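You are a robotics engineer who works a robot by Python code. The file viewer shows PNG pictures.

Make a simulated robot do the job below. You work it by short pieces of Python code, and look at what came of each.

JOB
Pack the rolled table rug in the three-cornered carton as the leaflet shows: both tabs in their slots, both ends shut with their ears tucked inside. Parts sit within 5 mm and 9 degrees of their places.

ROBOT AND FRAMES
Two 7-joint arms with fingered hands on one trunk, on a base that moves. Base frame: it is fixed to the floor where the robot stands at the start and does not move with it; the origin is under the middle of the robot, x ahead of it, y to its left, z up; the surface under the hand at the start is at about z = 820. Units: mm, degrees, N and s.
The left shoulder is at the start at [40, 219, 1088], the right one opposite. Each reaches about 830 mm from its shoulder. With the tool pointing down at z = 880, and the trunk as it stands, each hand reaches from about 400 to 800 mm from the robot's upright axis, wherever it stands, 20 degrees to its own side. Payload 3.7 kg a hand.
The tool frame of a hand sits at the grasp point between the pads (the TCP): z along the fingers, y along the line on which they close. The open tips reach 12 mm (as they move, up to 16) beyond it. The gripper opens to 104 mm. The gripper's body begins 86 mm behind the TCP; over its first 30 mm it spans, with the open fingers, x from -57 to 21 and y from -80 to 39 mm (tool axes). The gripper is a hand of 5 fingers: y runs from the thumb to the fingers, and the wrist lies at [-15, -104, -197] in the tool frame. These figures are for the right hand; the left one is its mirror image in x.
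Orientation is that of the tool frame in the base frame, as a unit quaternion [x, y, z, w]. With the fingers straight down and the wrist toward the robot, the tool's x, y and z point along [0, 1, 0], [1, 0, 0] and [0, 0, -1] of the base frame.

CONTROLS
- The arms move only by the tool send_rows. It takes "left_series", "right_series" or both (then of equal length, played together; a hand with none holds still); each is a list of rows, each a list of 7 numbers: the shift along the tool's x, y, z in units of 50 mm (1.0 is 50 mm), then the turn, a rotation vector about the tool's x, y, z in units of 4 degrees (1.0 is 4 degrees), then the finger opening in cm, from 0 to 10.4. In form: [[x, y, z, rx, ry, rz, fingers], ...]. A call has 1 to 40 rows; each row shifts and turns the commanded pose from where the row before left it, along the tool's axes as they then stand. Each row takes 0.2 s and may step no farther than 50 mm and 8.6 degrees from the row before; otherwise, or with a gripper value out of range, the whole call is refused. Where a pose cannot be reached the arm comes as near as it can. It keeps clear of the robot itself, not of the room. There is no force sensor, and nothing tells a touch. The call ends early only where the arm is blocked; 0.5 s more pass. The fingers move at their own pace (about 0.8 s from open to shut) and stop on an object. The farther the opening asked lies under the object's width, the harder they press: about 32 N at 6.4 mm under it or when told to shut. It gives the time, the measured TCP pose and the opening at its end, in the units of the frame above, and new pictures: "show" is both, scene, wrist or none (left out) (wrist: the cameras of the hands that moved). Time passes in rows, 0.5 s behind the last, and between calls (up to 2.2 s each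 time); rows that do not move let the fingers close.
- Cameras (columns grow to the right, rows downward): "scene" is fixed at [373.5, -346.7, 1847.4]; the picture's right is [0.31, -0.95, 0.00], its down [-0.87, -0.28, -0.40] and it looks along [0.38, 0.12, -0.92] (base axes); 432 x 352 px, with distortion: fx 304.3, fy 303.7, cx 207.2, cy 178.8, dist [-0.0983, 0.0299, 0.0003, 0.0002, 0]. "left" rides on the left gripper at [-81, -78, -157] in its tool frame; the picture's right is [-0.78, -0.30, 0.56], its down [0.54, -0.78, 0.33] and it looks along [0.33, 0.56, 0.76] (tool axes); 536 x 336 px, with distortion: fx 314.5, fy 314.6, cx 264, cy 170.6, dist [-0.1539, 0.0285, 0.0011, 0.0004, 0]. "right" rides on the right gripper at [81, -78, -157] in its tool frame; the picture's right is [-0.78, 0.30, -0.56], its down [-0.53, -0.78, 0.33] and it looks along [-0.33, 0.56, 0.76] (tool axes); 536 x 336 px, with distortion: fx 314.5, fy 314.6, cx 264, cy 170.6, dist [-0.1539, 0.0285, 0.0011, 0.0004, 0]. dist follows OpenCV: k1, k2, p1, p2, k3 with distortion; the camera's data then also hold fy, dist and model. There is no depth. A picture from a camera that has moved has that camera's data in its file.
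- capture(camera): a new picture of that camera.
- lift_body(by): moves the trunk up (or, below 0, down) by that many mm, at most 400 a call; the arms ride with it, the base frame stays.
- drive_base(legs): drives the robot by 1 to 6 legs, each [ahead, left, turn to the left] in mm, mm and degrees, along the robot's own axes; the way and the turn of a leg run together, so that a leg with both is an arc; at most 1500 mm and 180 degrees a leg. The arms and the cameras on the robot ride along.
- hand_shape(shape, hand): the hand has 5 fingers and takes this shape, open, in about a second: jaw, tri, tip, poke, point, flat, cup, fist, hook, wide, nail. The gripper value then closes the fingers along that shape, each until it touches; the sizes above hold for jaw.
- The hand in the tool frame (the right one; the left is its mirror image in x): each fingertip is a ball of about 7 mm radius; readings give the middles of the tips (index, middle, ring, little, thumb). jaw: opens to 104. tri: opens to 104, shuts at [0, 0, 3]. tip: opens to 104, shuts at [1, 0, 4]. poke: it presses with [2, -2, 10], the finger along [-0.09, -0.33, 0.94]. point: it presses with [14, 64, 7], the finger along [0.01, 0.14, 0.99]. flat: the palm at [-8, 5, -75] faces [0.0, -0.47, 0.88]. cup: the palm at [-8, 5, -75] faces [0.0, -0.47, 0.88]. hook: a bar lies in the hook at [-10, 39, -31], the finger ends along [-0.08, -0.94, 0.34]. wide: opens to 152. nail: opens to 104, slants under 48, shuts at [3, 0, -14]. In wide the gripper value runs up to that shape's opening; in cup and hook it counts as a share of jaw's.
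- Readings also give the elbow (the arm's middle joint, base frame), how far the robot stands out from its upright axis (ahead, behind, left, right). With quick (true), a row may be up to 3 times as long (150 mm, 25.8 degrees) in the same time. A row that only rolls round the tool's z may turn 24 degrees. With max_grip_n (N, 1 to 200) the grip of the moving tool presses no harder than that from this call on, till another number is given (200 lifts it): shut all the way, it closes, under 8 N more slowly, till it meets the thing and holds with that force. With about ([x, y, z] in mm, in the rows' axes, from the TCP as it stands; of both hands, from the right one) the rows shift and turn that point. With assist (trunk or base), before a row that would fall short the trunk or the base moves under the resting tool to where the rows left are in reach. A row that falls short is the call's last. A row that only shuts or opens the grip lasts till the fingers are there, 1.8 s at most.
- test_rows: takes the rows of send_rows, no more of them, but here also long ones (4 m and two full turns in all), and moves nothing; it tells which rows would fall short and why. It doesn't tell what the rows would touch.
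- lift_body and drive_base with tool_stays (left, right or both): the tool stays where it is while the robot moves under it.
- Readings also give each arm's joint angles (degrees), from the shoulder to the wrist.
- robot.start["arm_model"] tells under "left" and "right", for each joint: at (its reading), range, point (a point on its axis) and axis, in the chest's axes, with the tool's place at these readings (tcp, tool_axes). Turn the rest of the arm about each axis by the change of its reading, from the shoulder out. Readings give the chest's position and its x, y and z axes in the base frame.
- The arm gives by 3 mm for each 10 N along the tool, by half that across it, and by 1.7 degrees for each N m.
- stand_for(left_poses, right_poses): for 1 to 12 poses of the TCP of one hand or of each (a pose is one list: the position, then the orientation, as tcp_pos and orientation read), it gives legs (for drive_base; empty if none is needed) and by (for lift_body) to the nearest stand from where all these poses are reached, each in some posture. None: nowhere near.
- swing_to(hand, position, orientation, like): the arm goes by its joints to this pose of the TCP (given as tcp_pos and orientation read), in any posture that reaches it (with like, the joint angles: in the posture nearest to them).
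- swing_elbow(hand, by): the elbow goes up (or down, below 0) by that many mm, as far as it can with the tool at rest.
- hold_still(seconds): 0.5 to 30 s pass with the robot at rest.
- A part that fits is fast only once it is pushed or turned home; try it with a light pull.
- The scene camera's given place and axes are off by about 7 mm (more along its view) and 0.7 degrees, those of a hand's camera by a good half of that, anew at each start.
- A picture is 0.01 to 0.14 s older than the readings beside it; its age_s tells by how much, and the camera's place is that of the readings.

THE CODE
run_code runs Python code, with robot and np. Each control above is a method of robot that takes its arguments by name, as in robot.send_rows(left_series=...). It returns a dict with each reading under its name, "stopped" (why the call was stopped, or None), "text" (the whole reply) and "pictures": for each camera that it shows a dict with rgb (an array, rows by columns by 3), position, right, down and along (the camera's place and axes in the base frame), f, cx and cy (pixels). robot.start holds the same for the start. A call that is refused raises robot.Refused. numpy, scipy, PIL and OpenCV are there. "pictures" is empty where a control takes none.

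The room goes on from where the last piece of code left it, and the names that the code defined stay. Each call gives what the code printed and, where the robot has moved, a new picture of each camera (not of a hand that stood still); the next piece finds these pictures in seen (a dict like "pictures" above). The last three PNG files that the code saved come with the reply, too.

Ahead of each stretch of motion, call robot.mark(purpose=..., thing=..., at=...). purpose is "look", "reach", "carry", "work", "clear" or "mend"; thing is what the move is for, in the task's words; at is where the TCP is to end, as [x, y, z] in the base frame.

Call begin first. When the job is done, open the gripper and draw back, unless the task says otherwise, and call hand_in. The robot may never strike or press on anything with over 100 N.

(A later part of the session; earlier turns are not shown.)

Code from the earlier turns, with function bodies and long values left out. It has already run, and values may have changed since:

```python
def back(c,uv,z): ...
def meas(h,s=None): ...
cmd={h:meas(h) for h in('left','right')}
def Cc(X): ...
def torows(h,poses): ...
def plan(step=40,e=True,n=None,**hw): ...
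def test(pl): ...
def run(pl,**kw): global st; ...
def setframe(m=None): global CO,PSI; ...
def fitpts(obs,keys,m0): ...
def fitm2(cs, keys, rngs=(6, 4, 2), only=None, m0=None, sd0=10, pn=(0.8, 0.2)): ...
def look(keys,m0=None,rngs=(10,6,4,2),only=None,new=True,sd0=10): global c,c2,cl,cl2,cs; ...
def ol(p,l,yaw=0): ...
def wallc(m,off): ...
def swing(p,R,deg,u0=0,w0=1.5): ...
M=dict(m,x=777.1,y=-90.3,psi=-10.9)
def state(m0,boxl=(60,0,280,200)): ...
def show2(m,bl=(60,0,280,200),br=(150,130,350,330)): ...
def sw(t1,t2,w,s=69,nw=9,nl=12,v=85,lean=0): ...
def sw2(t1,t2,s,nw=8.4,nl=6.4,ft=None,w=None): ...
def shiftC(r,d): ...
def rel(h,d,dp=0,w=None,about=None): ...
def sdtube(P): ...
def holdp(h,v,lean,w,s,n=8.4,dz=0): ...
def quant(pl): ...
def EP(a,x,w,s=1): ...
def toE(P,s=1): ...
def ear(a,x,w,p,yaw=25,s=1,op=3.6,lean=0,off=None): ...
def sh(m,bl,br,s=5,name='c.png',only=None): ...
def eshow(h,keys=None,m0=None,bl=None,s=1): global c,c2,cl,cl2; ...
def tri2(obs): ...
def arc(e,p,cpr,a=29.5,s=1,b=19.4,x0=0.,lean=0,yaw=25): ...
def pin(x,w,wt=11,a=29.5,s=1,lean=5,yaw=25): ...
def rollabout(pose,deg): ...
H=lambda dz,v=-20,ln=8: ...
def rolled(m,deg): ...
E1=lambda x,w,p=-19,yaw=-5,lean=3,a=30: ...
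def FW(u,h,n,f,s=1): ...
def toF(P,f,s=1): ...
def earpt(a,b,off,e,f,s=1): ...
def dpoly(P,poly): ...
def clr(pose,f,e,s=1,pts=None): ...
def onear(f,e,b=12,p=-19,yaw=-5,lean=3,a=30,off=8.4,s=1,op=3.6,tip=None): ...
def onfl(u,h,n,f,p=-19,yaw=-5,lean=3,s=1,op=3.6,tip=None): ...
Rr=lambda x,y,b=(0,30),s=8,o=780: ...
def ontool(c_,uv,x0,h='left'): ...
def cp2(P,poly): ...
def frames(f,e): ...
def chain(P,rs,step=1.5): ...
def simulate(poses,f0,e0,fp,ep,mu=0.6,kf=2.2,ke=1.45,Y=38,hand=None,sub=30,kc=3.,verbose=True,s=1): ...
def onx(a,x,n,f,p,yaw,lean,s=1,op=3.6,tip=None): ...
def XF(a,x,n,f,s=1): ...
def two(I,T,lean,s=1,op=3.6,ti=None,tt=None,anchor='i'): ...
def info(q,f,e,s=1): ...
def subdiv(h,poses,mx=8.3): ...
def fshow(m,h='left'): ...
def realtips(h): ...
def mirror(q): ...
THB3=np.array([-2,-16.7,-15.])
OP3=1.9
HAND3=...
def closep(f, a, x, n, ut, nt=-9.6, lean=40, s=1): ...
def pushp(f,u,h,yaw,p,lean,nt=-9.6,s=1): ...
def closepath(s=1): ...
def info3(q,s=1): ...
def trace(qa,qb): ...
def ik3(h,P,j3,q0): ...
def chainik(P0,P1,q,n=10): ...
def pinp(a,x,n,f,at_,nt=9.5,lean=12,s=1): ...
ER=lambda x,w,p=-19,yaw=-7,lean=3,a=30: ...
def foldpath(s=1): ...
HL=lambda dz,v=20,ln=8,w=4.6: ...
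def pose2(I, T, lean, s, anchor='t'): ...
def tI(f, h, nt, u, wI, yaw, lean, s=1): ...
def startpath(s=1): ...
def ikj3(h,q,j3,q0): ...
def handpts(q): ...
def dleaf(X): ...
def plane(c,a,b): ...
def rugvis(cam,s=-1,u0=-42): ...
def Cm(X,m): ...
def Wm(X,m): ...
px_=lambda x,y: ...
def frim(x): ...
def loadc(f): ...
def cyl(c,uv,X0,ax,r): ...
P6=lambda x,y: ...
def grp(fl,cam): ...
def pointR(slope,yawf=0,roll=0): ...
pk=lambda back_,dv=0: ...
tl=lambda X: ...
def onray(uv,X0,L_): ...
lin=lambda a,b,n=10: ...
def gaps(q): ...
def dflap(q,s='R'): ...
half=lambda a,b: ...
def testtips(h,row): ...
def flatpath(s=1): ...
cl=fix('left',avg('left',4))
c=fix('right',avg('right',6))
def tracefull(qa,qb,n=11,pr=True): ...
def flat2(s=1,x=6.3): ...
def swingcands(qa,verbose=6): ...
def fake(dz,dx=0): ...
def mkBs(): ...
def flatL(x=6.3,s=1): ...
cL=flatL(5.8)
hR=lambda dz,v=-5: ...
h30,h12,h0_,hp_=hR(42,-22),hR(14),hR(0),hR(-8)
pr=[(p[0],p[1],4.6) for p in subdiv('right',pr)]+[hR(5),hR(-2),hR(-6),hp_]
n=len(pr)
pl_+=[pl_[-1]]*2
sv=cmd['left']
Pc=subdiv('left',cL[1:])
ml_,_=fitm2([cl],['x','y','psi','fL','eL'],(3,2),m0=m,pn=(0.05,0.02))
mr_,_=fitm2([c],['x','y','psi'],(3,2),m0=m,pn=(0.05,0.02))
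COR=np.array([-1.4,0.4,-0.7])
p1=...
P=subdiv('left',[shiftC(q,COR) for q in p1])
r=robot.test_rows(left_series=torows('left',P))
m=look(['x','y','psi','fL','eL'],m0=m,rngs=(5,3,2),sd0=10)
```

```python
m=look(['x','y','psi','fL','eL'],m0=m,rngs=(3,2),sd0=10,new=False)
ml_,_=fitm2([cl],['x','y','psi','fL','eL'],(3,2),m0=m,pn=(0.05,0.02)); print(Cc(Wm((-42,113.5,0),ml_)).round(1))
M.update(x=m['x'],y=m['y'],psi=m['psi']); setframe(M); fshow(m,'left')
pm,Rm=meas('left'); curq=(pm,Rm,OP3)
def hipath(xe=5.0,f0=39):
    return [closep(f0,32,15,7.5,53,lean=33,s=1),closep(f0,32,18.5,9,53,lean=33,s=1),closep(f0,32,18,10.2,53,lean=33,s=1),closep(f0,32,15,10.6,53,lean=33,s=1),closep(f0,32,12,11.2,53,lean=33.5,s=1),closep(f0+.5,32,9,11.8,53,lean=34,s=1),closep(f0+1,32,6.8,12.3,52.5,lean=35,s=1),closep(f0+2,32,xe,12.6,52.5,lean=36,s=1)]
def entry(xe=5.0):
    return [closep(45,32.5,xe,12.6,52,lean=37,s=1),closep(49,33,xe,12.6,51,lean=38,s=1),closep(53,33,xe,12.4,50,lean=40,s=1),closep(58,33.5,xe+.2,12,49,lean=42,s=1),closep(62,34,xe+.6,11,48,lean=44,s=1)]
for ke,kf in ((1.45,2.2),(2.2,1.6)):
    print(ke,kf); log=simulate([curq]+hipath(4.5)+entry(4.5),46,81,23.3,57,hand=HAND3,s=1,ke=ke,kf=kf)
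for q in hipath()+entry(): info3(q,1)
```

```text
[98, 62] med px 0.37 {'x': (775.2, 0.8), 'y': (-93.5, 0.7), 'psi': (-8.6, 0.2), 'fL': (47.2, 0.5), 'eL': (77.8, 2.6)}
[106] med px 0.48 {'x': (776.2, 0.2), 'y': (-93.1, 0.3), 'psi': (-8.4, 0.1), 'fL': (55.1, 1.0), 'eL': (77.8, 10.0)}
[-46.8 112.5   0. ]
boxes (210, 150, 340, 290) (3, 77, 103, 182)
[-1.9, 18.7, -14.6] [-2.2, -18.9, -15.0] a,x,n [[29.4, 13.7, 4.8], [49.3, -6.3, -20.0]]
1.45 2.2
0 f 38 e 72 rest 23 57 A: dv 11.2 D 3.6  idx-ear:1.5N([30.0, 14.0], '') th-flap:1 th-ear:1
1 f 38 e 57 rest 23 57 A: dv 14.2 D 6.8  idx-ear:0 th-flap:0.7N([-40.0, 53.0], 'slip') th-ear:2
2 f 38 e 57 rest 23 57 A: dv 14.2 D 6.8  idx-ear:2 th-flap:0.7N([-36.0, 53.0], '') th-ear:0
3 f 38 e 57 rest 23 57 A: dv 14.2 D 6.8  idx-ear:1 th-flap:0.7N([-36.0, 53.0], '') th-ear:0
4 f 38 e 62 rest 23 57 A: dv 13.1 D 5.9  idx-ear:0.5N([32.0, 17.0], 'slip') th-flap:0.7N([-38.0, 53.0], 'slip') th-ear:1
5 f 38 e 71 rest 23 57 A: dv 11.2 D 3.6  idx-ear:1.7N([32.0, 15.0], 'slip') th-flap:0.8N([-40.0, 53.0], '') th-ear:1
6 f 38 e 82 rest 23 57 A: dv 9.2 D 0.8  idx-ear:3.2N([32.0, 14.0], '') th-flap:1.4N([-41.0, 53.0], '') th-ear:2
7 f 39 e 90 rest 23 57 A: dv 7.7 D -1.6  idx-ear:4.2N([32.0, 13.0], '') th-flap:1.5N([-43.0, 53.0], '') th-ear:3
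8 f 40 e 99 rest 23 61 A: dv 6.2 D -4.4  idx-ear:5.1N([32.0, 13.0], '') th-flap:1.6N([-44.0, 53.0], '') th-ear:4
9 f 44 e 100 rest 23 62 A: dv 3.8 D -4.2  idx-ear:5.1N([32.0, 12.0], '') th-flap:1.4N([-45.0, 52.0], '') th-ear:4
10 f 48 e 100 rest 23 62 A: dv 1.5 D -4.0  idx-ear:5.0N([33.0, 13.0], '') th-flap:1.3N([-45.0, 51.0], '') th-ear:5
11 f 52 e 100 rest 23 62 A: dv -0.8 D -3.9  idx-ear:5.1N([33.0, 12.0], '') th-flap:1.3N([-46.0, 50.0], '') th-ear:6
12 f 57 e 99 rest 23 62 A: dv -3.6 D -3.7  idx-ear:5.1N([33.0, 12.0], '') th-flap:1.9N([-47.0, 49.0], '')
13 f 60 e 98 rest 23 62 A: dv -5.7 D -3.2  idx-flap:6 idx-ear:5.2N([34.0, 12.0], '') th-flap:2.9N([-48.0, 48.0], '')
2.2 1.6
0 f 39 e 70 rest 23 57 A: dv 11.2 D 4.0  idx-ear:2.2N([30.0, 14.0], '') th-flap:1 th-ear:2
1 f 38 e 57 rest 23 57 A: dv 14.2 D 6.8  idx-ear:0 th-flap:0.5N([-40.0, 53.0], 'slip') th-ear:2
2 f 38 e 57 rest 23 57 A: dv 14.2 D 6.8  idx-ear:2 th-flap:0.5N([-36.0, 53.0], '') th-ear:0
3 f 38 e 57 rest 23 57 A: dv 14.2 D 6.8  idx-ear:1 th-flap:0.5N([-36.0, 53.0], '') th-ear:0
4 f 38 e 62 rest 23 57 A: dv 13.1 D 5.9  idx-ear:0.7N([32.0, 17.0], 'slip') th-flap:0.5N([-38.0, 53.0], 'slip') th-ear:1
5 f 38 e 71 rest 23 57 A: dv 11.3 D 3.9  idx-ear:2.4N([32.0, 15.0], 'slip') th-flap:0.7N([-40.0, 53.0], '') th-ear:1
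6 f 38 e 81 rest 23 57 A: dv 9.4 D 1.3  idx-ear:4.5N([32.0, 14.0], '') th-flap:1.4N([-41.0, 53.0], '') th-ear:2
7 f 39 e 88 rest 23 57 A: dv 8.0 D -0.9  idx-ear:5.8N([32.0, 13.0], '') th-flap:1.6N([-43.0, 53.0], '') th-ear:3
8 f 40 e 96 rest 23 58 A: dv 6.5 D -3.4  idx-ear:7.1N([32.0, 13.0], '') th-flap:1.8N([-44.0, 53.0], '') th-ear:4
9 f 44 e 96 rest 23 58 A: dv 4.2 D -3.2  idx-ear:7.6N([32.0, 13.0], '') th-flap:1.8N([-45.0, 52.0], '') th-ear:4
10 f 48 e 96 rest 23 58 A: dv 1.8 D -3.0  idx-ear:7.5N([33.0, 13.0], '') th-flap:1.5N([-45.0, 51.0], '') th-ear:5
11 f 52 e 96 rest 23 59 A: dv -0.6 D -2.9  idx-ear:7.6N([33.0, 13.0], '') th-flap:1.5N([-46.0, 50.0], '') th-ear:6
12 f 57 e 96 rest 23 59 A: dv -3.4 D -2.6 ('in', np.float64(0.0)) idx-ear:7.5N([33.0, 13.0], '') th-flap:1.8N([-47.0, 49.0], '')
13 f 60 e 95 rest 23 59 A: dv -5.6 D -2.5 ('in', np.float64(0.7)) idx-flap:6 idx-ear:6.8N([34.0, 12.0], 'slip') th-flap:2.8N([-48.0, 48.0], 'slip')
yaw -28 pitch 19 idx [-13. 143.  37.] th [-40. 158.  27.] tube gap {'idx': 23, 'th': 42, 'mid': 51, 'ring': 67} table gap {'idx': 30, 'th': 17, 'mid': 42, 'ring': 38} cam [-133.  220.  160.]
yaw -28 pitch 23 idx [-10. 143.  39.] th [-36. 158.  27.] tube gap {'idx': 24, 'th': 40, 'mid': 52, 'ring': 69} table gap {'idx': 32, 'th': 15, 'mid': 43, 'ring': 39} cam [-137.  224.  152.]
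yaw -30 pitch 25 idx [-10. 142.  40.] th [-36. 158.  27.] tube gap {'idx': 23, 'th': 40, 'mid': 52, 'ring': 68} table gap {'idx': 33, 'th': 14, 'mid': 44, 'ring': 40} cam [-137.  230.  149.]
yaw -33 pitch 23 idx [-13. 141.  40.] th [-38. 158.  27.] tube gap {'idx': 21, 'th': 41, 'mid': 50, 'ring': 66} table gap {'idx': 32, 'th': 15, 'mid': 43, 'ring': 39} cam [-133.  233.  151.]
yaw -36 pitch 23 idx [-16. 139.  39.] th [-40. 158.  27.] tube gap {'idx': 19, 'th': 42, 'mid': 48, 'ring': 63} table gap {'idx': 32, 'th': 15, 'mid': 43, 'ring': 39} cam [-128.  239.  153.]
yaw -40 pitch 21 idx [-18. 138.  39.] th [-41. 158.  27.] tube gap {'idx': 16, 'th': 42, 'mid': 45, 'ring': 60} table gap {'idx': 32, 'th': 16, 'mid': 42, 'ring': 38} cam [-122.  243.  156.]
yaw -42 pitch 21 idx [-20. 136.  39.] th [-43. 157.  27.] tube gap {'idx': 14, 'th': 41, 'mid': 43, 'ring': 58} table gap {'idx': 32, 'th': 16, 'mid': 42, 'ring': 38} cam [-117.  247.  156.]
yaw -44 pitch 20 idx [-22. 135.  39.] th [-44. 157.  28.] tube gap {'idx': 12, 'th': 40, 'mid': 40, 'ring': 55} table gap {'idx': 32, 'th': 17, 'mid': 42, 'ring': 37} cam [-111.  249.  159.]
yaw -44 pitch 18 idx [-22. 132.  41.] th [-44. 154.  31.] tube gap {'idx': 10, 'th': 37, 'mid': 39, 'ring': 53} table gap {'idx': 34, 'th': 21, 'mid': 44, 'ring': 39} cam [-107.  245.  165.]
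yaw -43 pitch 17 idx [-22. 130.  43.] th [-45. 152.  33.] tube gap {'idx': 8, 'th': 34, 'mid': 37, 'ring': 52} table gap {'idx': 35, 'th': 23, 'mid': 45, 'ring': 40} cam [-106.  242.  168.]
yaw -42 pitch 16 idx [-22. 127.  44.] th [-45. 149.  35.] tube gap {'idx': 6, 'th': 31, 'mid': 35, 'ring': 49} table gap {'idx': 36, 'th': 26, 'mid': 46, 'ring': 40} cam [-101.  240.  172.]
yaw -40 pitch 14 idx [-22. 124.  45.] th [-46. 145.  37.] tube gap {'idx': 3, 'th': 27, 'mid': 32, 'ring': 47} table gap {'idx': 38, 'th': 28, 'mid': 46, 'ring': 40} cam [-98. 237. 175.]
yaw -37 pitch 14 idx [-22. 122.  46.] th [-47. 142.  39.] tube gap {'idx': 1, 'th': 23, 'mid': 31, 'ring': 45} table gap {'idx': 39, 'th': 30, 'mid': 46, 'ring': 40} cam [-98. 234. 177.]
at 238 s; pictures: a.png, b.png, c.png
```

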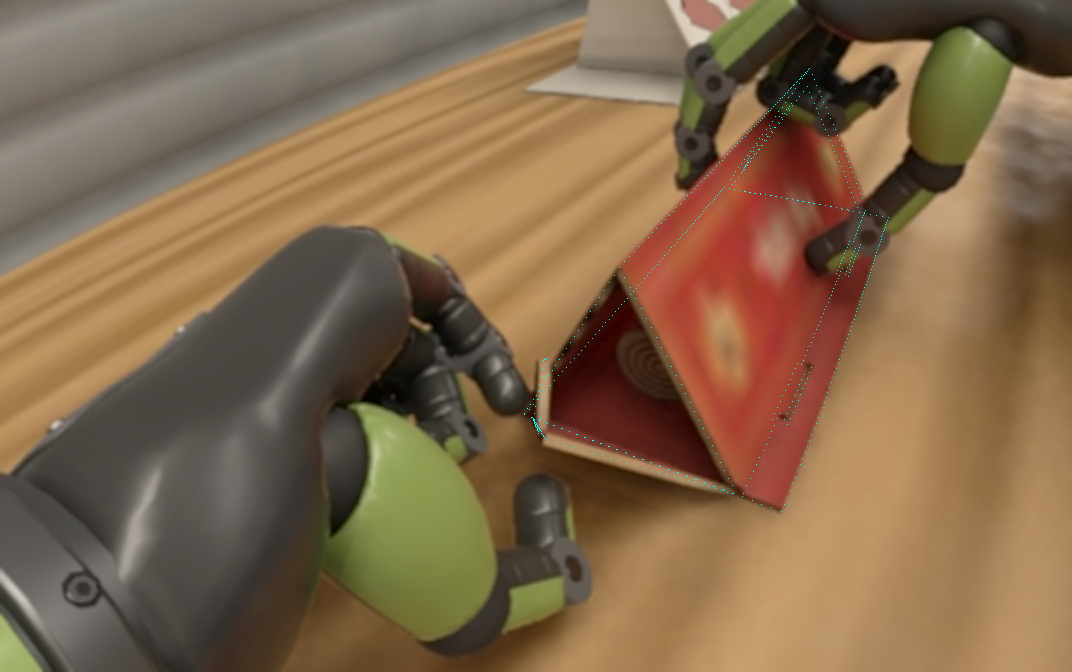

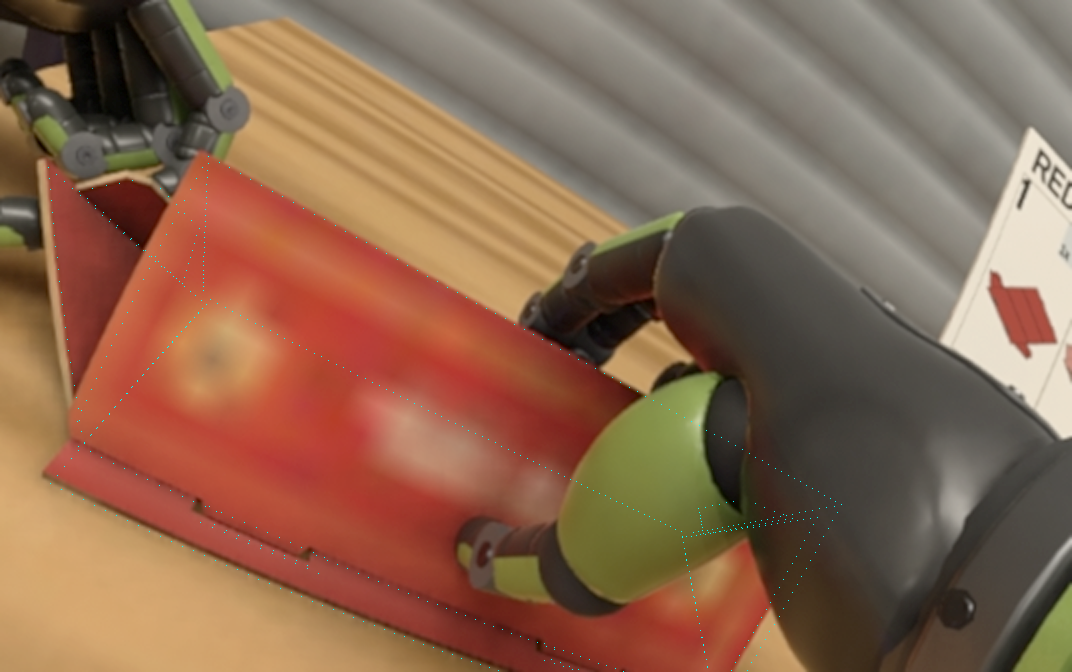

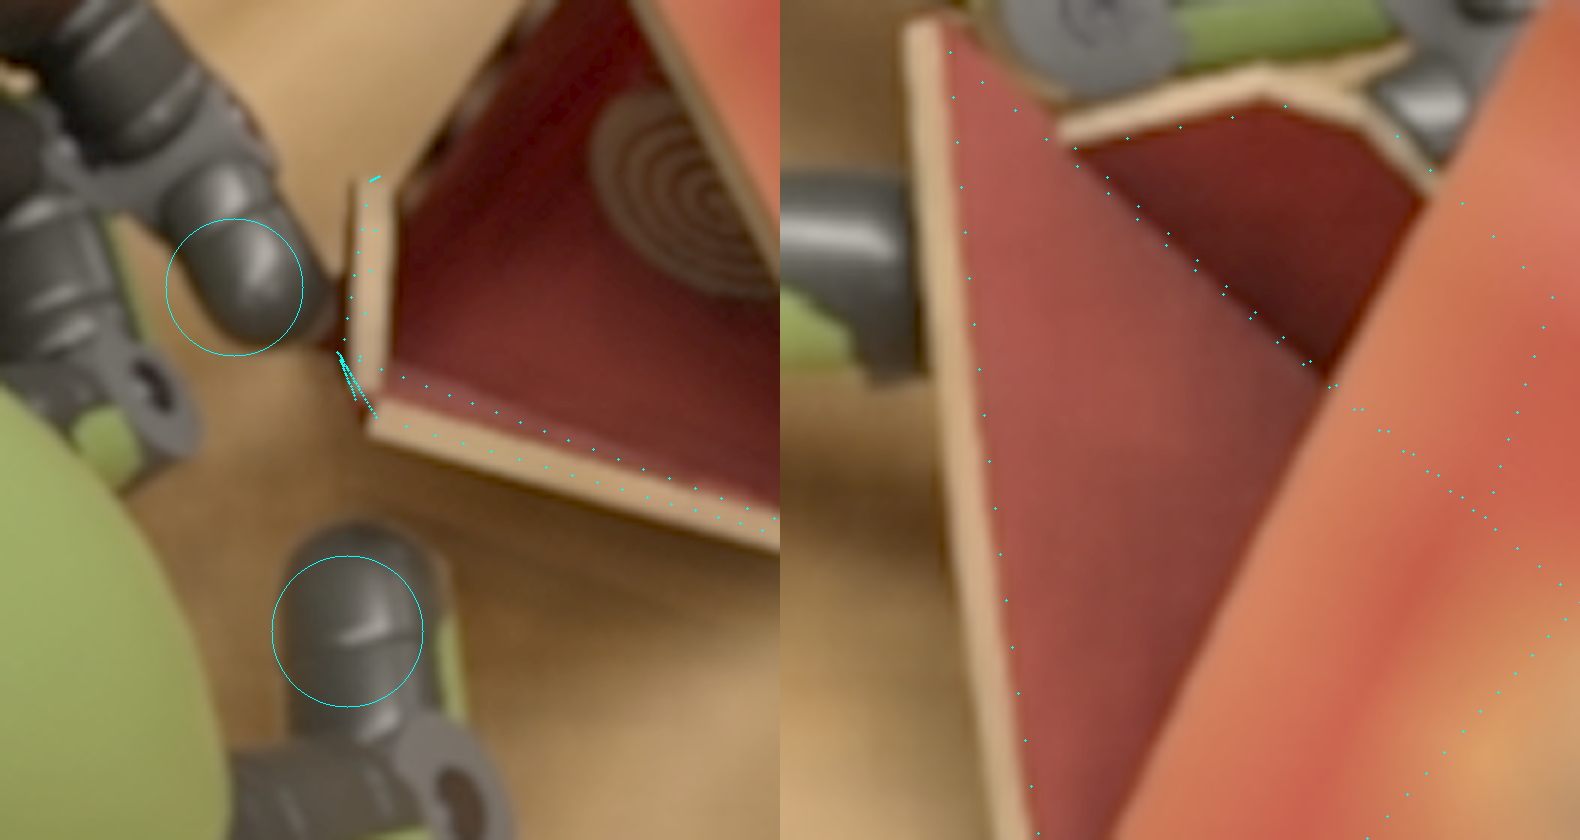

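```python
def hipath(xe=6.0,f0=39):
    return [closep(f0+2,32,16,8.5,53,lean=33,s=1),closep(f0,32,20,10.5,53,lean=33,s=1),closep(f0,33,20,12,53.5,lean=33,s=1),closep(f0,33,16.5,12.4,53.5,lean=33,s=1),closep(f0,33,13,13,53.5,lean=33.5,s=1),closep(f0+.5,33,10,13.6,53,lean=34,s=1),closep(f0+1,33,7.8,14.1,53,lean=35,s=1),closep(f0+2,33,xe,14.4,52.5,lean=36,s=1)]
hp2=hipath()
for q in hp2: info3(q,1); print('   thumb flap coords',toF(Cc(q[0]+q[1]@THB3)[None],39,1).round(1))
COR=np.array([-0.6,0,0.])
P=subdiv('left',[shiftC(q,COR) for q in hp2[:3]]); n=len(P)
p_,R_=cmd['right']; Pr=[(p_+[0,0,-6*(i+1)/n],R_,4.6) for i in range(n)]
r=robot.test_rows(left_series=torows('left',subdiv('left',[shiftC(q,COR) for q in hp2]))); assert 'every row is in reach' in r['text'], r['text']
print(n)
```

```text
yaw -29 pitch 20 idx [-12. 141.  39.] th [-39. 157.  28.] tube gap {'idx': 22, 'th': 40, 'mid': 50, 'ring': 66} table gap {'idx': 32, 'th': 18, 'mid': 44, 'ring': 40} cam [-132.  223.  160.]
   thumb flap coords [[-38.8  53.5  -8.3]]
yaw -30 pitch 26 idx [ -9. 143.  41.] th [-34. 158.  27.] tube gap {'idx': 24, 'th': 39, 'mid': 53, 'ring': 69} table gap {'idx': 34, 'th': 13, 'mid': 44, 'ring': 40} cam [-139.  230.  145.]
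   thumb flap coords [[-34.1  53.2 -10.2]]
yaw -32 pitch 29 idx [ -9. 143.  43.] th [-33. 159.  27.] tube gap {'idx': 24, 'th': 40, 'mid': 53, 'ring': 69} table gap {'idx': 36, 'th': 12, 'mid': 44, 'ring': 41} cam [-140.  237.  140.]
   thumb flap coords [[-33.4  53.7 -10.2]]
yaw -35 pitch 27 idx [-12. 141.  42.] th [-36. 159.  27.] tube gap {'idx': 22, 'th': 40, 'mid': 51, 'ring': 67} table gap {'idx': 35, 'th': 13, 'mid': 44, 'ring': 41} cam [-135.  242.  143.]
   thumb flap coords [[-35.8  53.7 -10.1]]
yaw -39 pitch 26 idx [-15. 139.  41.] th [-38. 158.  27.] tube gap {'idx': 19, 'th': 41, 'mid': 48, 'ring': 64} table gap {'idx': 34, 'th': 14, 'mid': 44, 'ring': 40} cam [-129.  247.  145.]
   thumb flap coords [[-38.   53.7 -10.1]]
yaw -42 pitch 26 idx [-18. 137.  41.] th [-40. 158.  27.] tube gap {'idx': 17, 'th': 41, 'mid': 45, 'ring': 61} table gap {'idx': 34, 'th': 14, 'mid': 44, 'ring': 40} cam [-124.  251.  147.]
   thumb flap coords [[-39.7  53.2  -9.7]]
yaw -44 pitch 25 idx [-20. 136.  41.] th [-41. 158.  28.] tube gap {'idx': 15, 'th': 41, 'mid': 43, 'ring': 58} table gap {'idx': 34, 'th': 15, 'mid': 44, 'ring': 39} cam [-117.  256.  149.]
   thumb flap coords [[-40.7  53.3  -9.2]]
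yaw -46 pitch 24 idx [-21. 134.  41.] th [-42. 157.  28.] tube gap {'idx': 13, 'th': 41, 'mid': 41, 'ring': 56} table gap {'idx': 34, 'th': 15, 'mid': 43, 'ring': 39} cam [-112.  258.  151.]
   thumb flap coords [[-41.8  52.9  -8.3]]
4
at 238 s; pictures: scene
```

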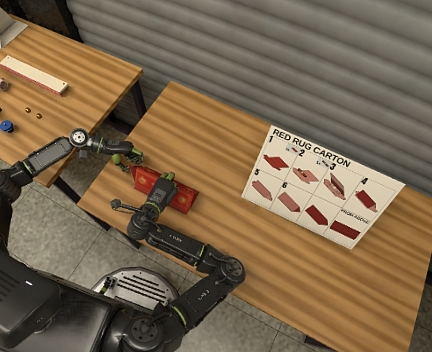

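```python
def hipath(xe=6.0,f0=39):
    return [closep(f0+2,32,16,8.5,52,lean=33,s=1),closep(f0,33.5,19,10.5,51,lean=33,s=1),closep(f0,34.5,19,12,50.5,lean=32,s=1),closep(f0,34.5,16,12.4,51,lean=32,s=1),closep(f0,34.5,13,13,51.5,lean=33,s=1),closep(f0+.5,34.5,10,13.6,52,lean=34,s=1),closep(f0+1,34.5,7.8,14.1,52,lean=35,s=1),closep(f0+2,34.5,xe,14.4,52,lean=36,s=1)]
hp2=hipath()
for q in hp2[1:4]+hp2[-1:]: info3(q,1); print('   thumb flap coords',toF(Cc(q[0]+q[1]@THB3)[None],39,1).round(1))
P=subdiv('left',[shiftC(q,COR) for q in hp2[:3]]); n=len(P)
p_,R_=cmd['right']; Pr=[(p_+[0,0,-6*(i+1)/n],R_,4.6) for i in range(n)]
r=robot.test_rows(left_series=torows('left',subdiv('left',[shiftC(q,COR) for q in hp2]))); assert 'every row is in reach' in r['text'], r['text']
robot.mark(purpose='mend',thing='left ear',at=[float(x) for x in P[-1][0]])
run({'left':P,'right':Pr})
print(realtips('left').tolist())
m=dict(M); m.update(fL=39,eL=60)
m=look(['x','y','psi','fL','eL'],m0=m,rngs=(5,3,2),sd0=10); fshow(m,'left')
ml_,_=fitm2([cl],['x','y','psi','fL','eL'],(3,2),m0=m,pn=(0.05,0.02)); print(Cc(Wm((-42,113.5,0),ml_)).round(1))
```

```text
yaw -26 pitch 30 idx [-10. 144.  42.] th [-36. 157.  26.] tube gap {'idx': 24, 'th': 39, 'mid': 53, 'ring': 69} table gap {'idx': 34, 'th': 11, 'mid': 43, 'ring': 39} cam [-151.  224.  136.]
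   thumb flap coords [[-35.9  51.3 -10.2]]
yaw -27 pitch 34 idx [-11. 143.  43.] th [-35. 156.  25.] tube gap {'idx': 24, 'th': 38, 'mid': 53, 'ring': 69} table gap {'idx': 36, 'th': 9, 'mid': 43, 'ring': 39} cam [-158.  227.  126.]
   thumb flap coords [[-35.1  50.8 -10.2]]
yaw -30 pitch 32 idx [-13. 142.  43.] th [-37. 157.  26.] tube gap {'idx': 22, 'th': 39, 'mid': 51, 'ring': 67} table gap {'idx': 35, 'th': 10, 'mid': 43, 'ring': 40} cam [-152.  233.  131.]
   thumb flap coords [[-37.4  51.2 -10.1]]
yaw -43 pitch 26 idx [-22. 135.  42.] th [-43. 156.  28.] tube gap {'idx': 14, 'th': 40, 'mid': 42, 'ring': 57} table gap {'idx': 35, 'th': 14, 'mid': 43, 'ring': 39} cam [-121.  257.  145.]
   thumb flap coords [[-43.1  52.4  -8.3]]
t 240.2 stopped None
left C [-18.2 141.1  21.9] err [ 1.   0.1 -1.2] rot [-0.4 -0.3  0.4] w 19.3 q [ 47.  44. -59.  89. 123. -25. -38.]
right C [-50.3  -2.1  46. ] err [-0.8  2.1 10.8] rot [-0.3 -0.3  0.2] w 47.3 q [ 52.  30. -72. 125.  -3. -96.  83.]
[[-2.4, 17.3, -13.4], [9.5, -3.8, -46.5], [25.5, -6.7, -54.5], [37.5, -8.0, -61.6], [-1.6, -17.7, -14.6]]
[110, 84] med px 0.32 {'x': (776.3, 0.7), 'y': (-91.9, 0.7), 'psi': (-8.7, 0.2), 'fL': (42.0, 0.3), 'eL': (51.6, 1.3)}
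boxes (210, 150, 340, 290) (2, 74, 102, 179)
[-2.6, 17.4, -13.6] [-2.2, -18.9, -15.0] a,x,n [[33.4, 19.7, 9.1], [44.5, -5.1, -15.1]]
[109] med px 0.2 {'x': (777.6, 0.1), 'y': (-92.1, 0.3), 'psi': (-8.5, 0.1), 'fL': (41.9, 0.3), 'eL': (51.3, 1.3)}
[-40.1 115.1   0. ]
at 240 s; pictures: scene, left, a.png, b.png, c.png
```

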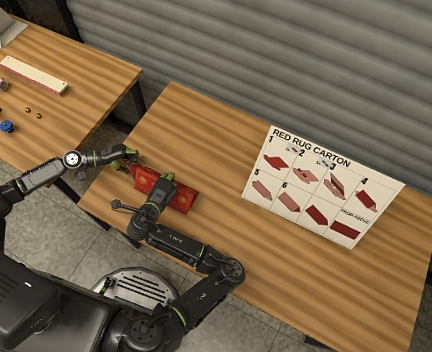

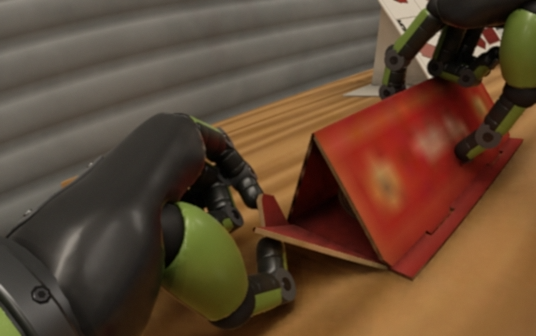

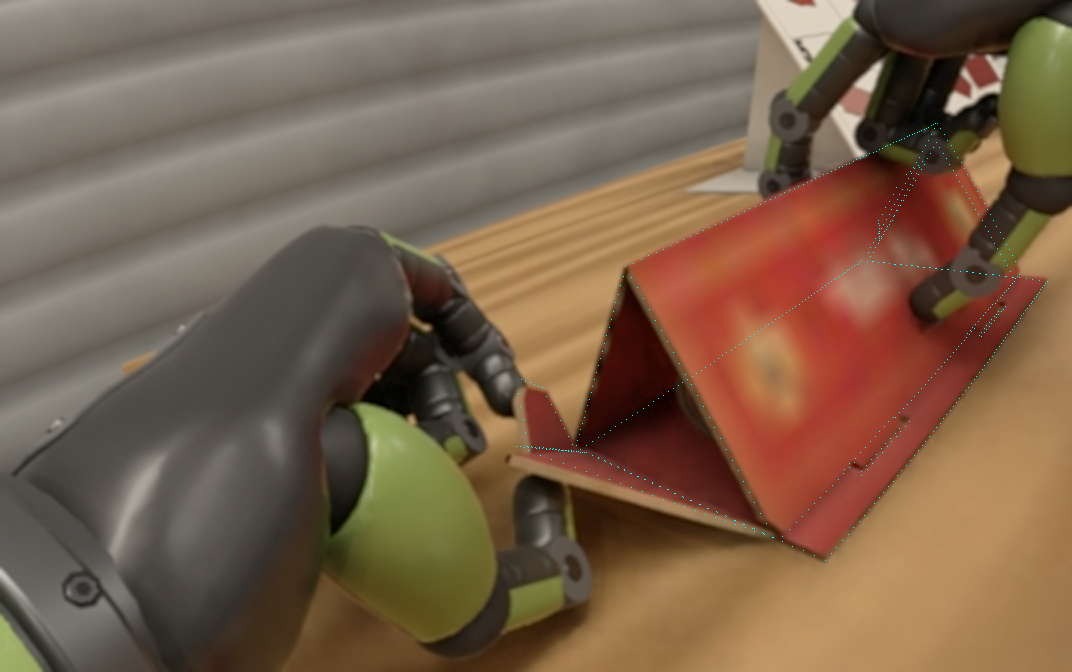

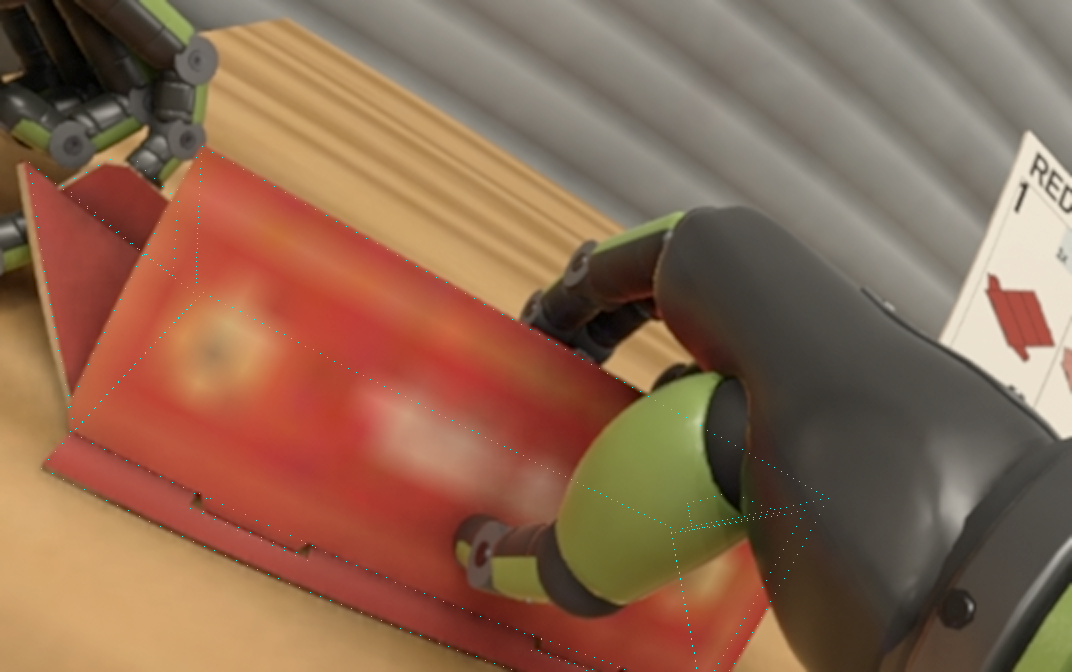

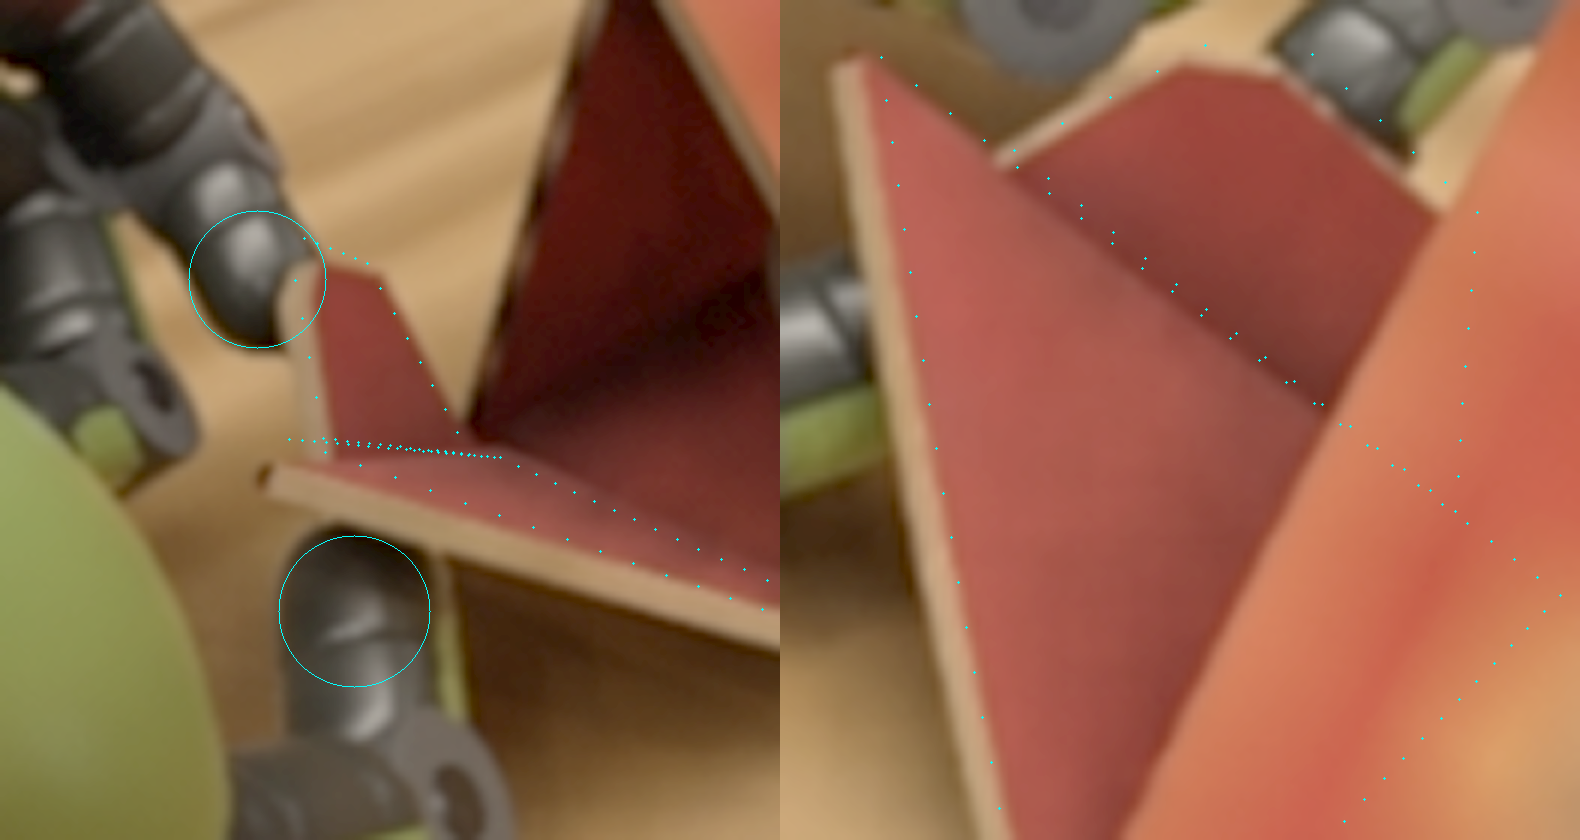

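```python
m.update(fL=39,eL=59)
m,(cl2,c2)=fitm2([cl,c],['x','y','psi'],(3,2),m0=m,only=['base','lid','wall','slotL','slotR'])
P6=lambda x,y:(210+x/6-.5,150+y/6-.5); P8=lambda x,y:(2+(x-780)/8-.5,74+y/8-.5)
m=fitpts([(cl2,'flapL',1,P6(268,474)),(c2,'flapL',1,P8(848,63)),(cl2,'earL',1,P6(378,272)),(c2,'earL',3,P8(1185,63)),(c2,'earL',2,P8(1280,76))],['fL','eL'],m)
fshow(m,'left')
print(Cc(Wm((-42,113.5,0),m)).round(1))
```

```text
[96, 70] med px 0.3 {'x': (776.2, 0.7), 'y': (-91.7, 0.7), 'psi': (-8.7, 0.2)}
{'fL': 39.3, 'eL': 59.9} [ 1.2  0.6 -0.   0.7  0.6 -0.2 -1.  -0.6  1.  -1.1]
boxes (210, 150, 340, 290) (2, 73, 102, 178)
[-2.6, 17.4, -13.6] [-2.2, -18.9, -15.0] a,x,n [[33.0, 19.5, 11.5], [45.1, -4.7, -12.7]]
[-41.  115.5   0. ]
at 240 s; pictures: c.png
```

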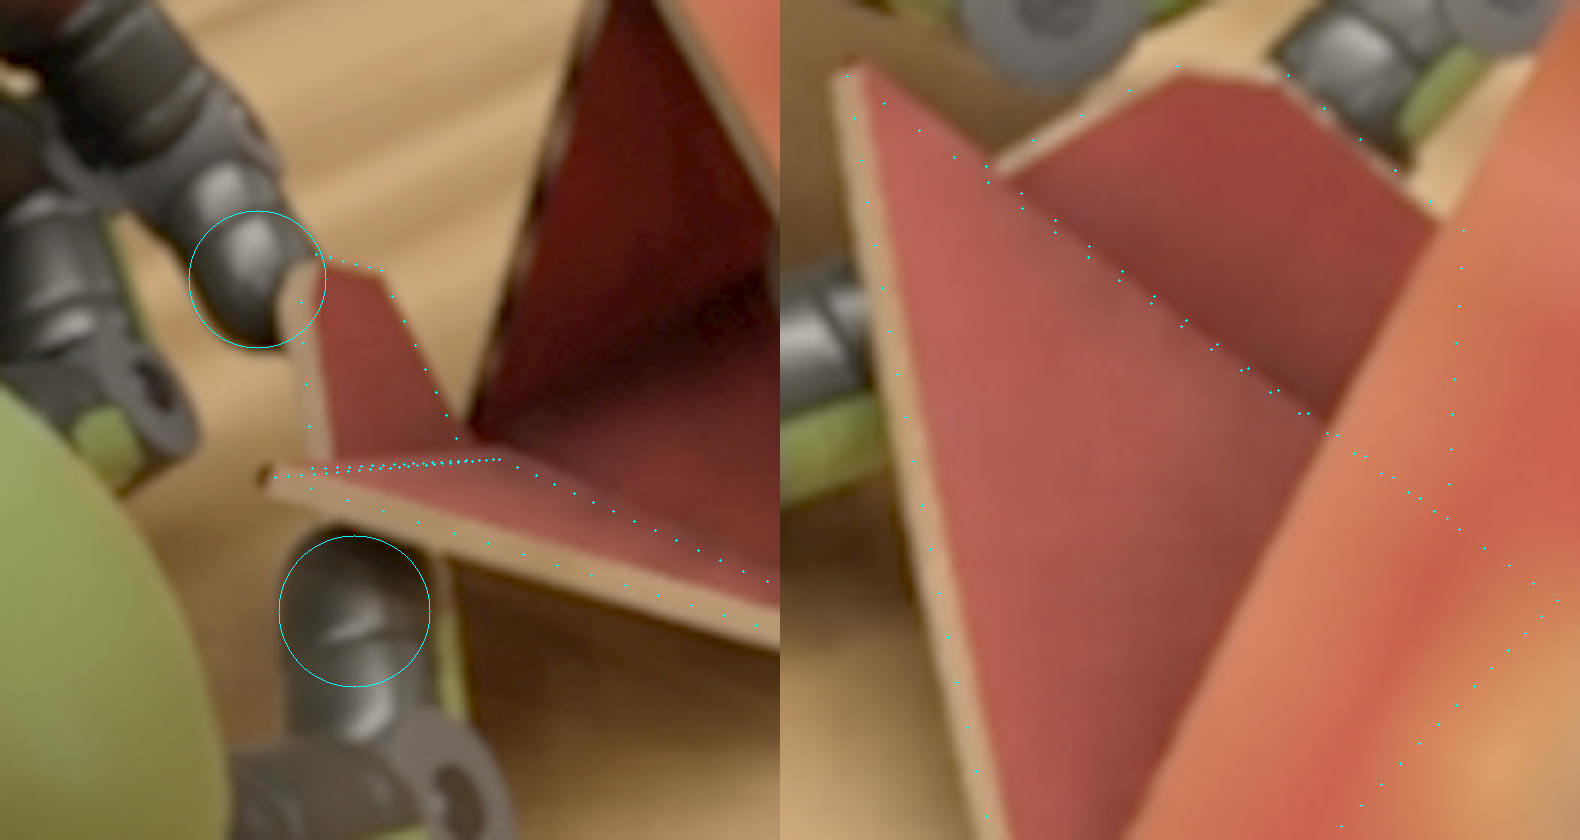

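```python
M.update(x=776.6,y=-91.9,psi=-8.65); setframe(M)
hp2=hipath(6.0); COR=np.array([-0.9,0,0.6])
P=subdiv('left',[shiftC(q,COR) for q in hp2[3:]]); n=len(P)
p_,R_=cmd['right']; Pr=[(p_+[0,0,1.5*(i+1)/n],R_,4.6) for i in range(n)]
r=robot.test_rows(left_series=torows('left',P)); assert 'every row is in reach' in r['text'], r['text']
robot.mark(purpose='work',thing='left end flap and its ear',at=[float(x) for x in flatL()[-1][0]])
run({'left':P,'right':Pr})
print(realtips('left').tolist())
m=dict(M); m.update(fL=41,eL=102)
m=look(['x','y','psi','fL','eL'],m0=m,rngs=(3,2),sd0=10); fshow(m,'left'); print(Cc(Wm((-42,113.5,0),m)).round(1))
```

```text
t 241.7 stopped None
left C [-32.3 135.9  23.6] err [ 1.5 -0.9 -0.2] rot [-0.2 -0.2  0.3] w 19.3 q [ 55.  36. -59.  72. 130. -55. -44.]
right C [-51.4  -3.7  46.3] err [-0.8  2.3  9.6] rot [-0.2 -0.   0.4] w 45.9 q [ 52.  30. -71. 125.  -3. -96.  83.]
[[-1.6, 18.6, -12.6], [9.7, -3.7, -46.7], [25.5, -6.6, -54.9], [37.4, -8.1, -61.8], [-1.4, -17.7, -14.6]]
[103, 83] med px 0.42 {'x': (776.8, 0.8), 'y': (-91.3, 0.7), 'psi': (-8.7, 0.2), 'fL': (41.9, 0.5), 'eL': (112.0, 1.0)}
boxes (210, 150, 340, 290) (2, 73, 102, 178)
[-2.7, 18.1, -12.7] [-2.2, -18.9, -15.0] a,x,n [[32.2, 6.2, 16.0], [50.7, -10.4, -11.5]]
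[-41.7 114.2   0. ]
at 242 s; pictures: scene, left, a.png, b.png, c.png
```

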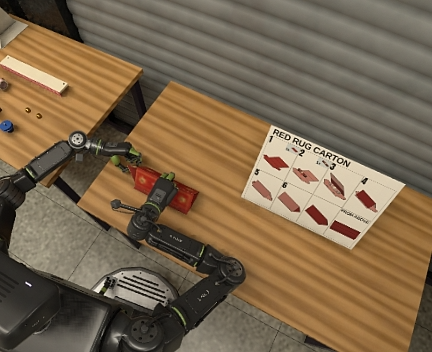

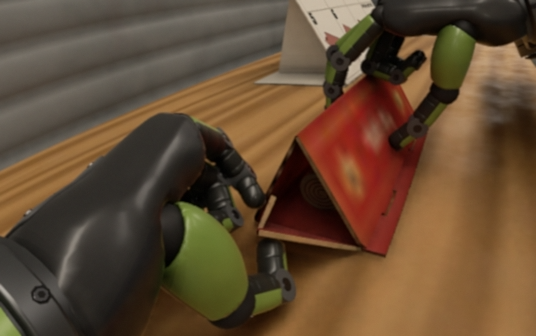

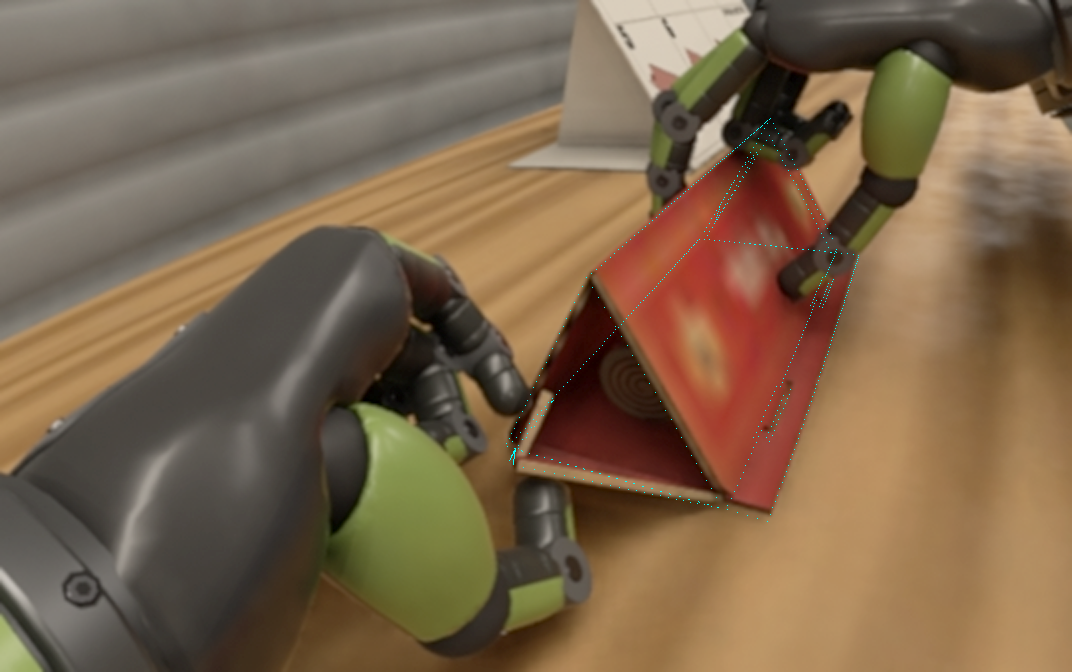

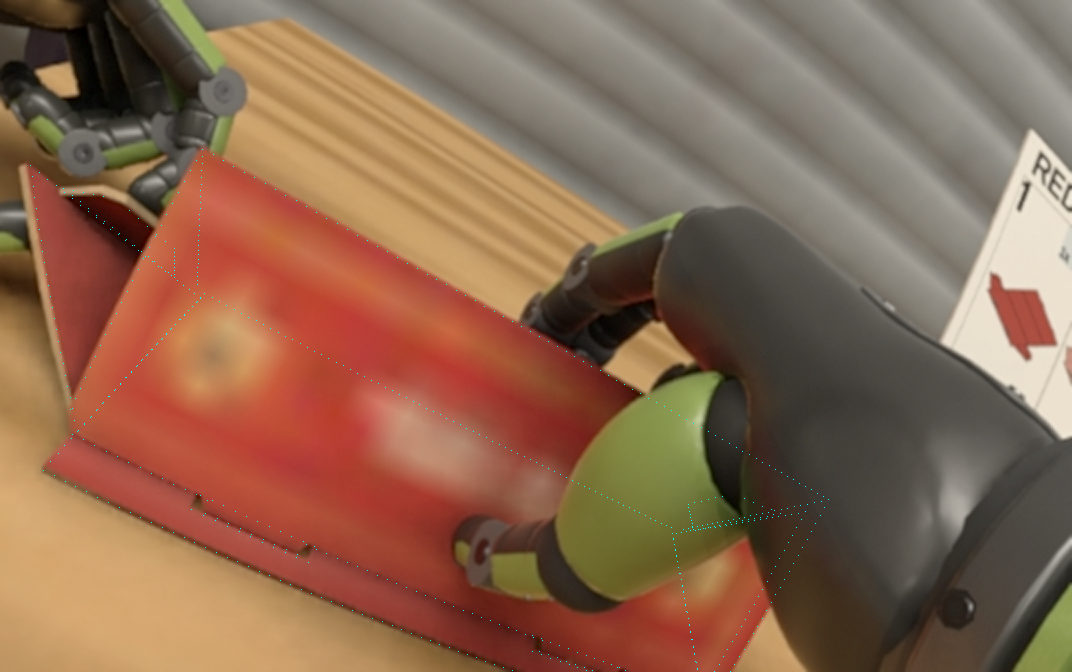

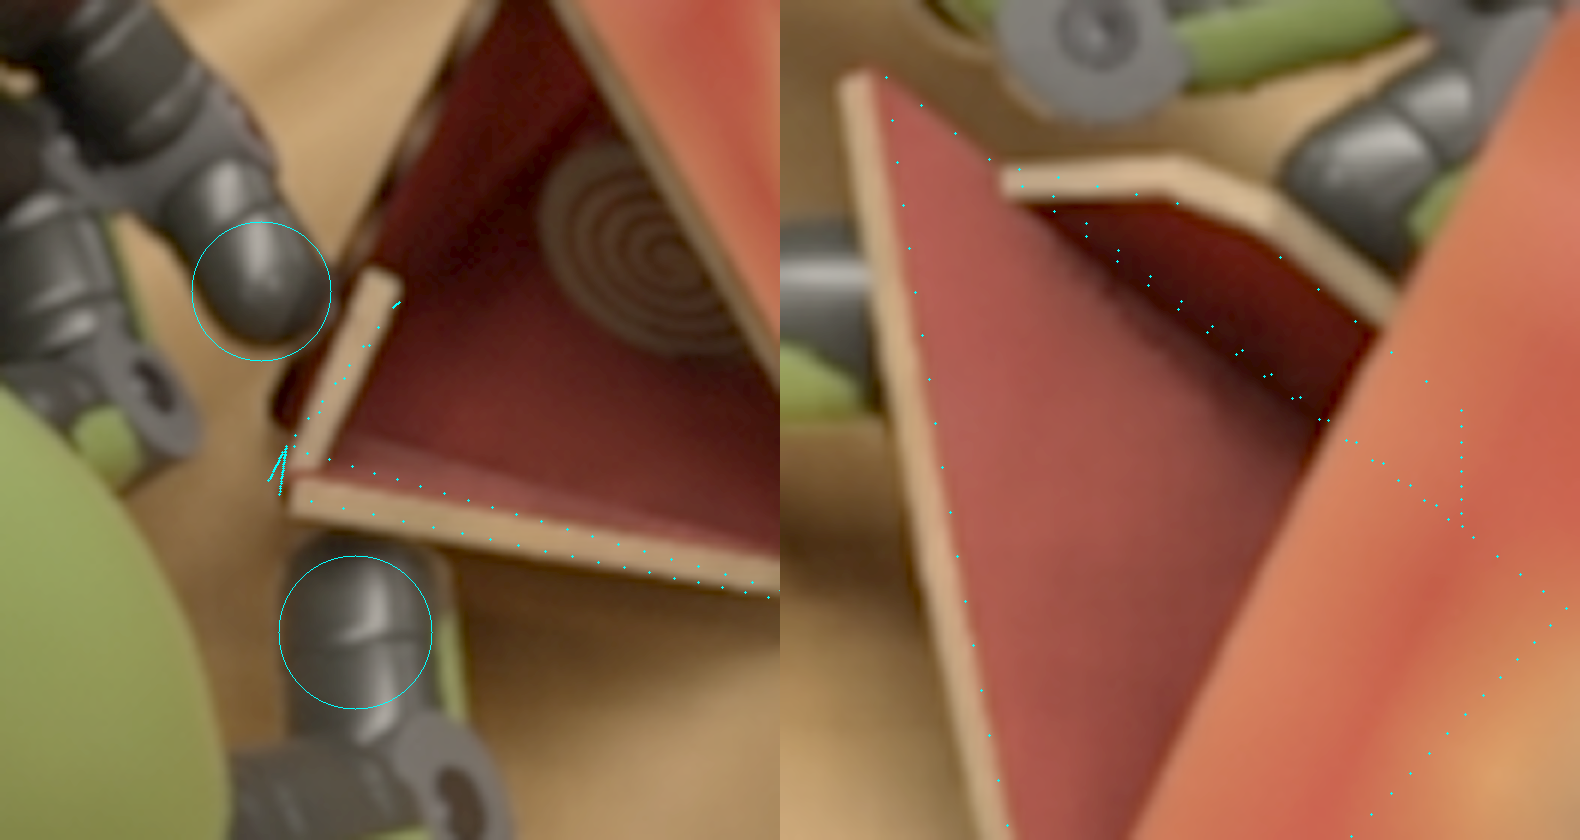

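```python
P8=lambda x,y:(2+(x-780)/8-.5,73+y/8-.5)
m=fitpts([(cl2,'flapL',1,P6(300,498)),(c2,'flapL',1,P8(855,80)),(cl2,'earL',1,P6(385,278)),(c2,'earL',3,P8(1178,175)),(c2,'earL',2,P8(1272,215))],['fL','eL'],m)
for w_ in (19,20): print('rug end',Cm(back(cl2,np.array([P6(668,258)]),818.5+w_),m).round(1))
ent=[closep(45,34.5,6,14.4,51.5,lean=37,s=1),closep(49,35,6,14.2,51,lean=38,s=1),closep(53,35.5,6,13.5,50.5,lean=40,s=1),closep(56.5,36,6.2,12.3,49.5,lean=41.5,s=1),closep(60,36,6.5,10.8,48.5,lean=43,s=1),closep(63,35.5,7.5,9,47.5,lean=44.5,s=1)]
psh=[pushp(67,-44,46.5,-27,12,46,s=1),pushp(72,-44,45,-20,11,48,s=1),pushp(77,-44,43.5,-13,11,50,s=1),pushp(83,-44,42,-5,11,52,s=1),pushp(88,-44,41,2,10,53,s=1),pushp(92,-44,40,7,10,54,s=1)]
It=np.array([-1.8,18.4,-12.7]); Tt=np.array([-1.5,-17.7,-14.6]); err=np.array([1.2,-1.3,-0.2])
for q,f in zip(ent+psh,[45,49,53,56.5,60,63,67,72,77,83,88,92]):
    q=shiftC(q,COR+err); I=Cc(q[0]+q[1]@It); T=Cc(q[0]+q[1]@Tt); b=toF(np.array([I,T]),f,1)
    print(f,'idx',I.round(1),'a,x,n',np.round([(b[0,0]+10.4)*-0.488+(b[0,1]-12.6)*0.873,(b[0,0]+10.4)*0.873+(b[0,1]-12.6)*0.488,b[0,2]],1),'gap',round(float(abs(sdtube(I[None])[0]))-6.7,1),'thumb',b[1].round(1))
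Pq=subdiv('left',[shiftC(q,COR) for q in ent+psh]); print(len(Pq)); test({'left':Pq})
```

```text
{'fL': 41.1, 'eL': 104.5} [-3.8  1.1  2.9  0.2 -2.5  3.1  0.6  0.9  2.3  1.5]
rug end [[-41.8  80.1  19. ]]
rug end [[-42.4  81.5  20. ]]
45 idx [-20.2 129.1  43.4] a,x,n [31.3  6.3 16.7] gap 9.0 thumb [-43.3  50.6 -10. ]
49 idx [-20.4 126.5  45. ] a,x,n [32.   6.4 16.6] gap 6.5 thumb [-44.1  50.1 -10. ]
53 idx [-20.7 124.2  46.1] a,x,n [32.6  6.4 16. ] gap 4.4 thumb [-45.3  49.6 -10. ]
56.5 idx [-20.7 122.8  46.8] a,x,n [33.2  6.8 14.8] gap 3.1 thumb [-46.8  48.6  -9.9]
60 idx [-20.4 121.4  47. ] a,x,n [33.3  7.2 13.4] gap 2.0 thumb [-47.9  47.6  -9.9]
63 idx [-19.2 120.7  46.8] a,x,n [32.8  8.3 11.6] gap 1.8 thumb [-48.3  46.6  -9.8]
67 idx [-13.5 119.   46.2] a,x,n [29.6 13.   9.7] gap 4.0 thumb [-44.4  45.8  -9. ]
72 idx [-11.6 118.8  46.5] a,x,n [29.4 15.1  6. ] gap 5.5 thumb [-44.5  44.3  -8.8]
77 idx [-10.2 118.8  46.9] a,x,n [29.4 16.7  2.1] gap 6.8 thumb [-44.5  42.8  -8.6]
83 idx [ -9.2 119.   47.3] a,x,n [29.3 17.7 -3. ] gap 7.8 thumb [-44.6  41.4  -8.4]
88 idx [ -8.8 119.6  46.8] a,x,n [28.3 17.6 -7.6] gap 8.2 thumb [-44.6  40.5  -8.3]
92 idx [ -8.9 119.8  46.5] a,x,n [ 27.5  17.1 -11. ] gap 8.1 thumb [-44.6  39.6  -8.2]
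12
every row is in reach
left fingertips at the last pose, as now bent (base frame): [[785.0, 29.0, 865.0], [762.0, 64.0, 872.0], [761.0, 80.0, 863.0], [761.0, 92.0, 858.0], [749.0, 32.0, 860.0]]
at 242 s; pictures: scene
```

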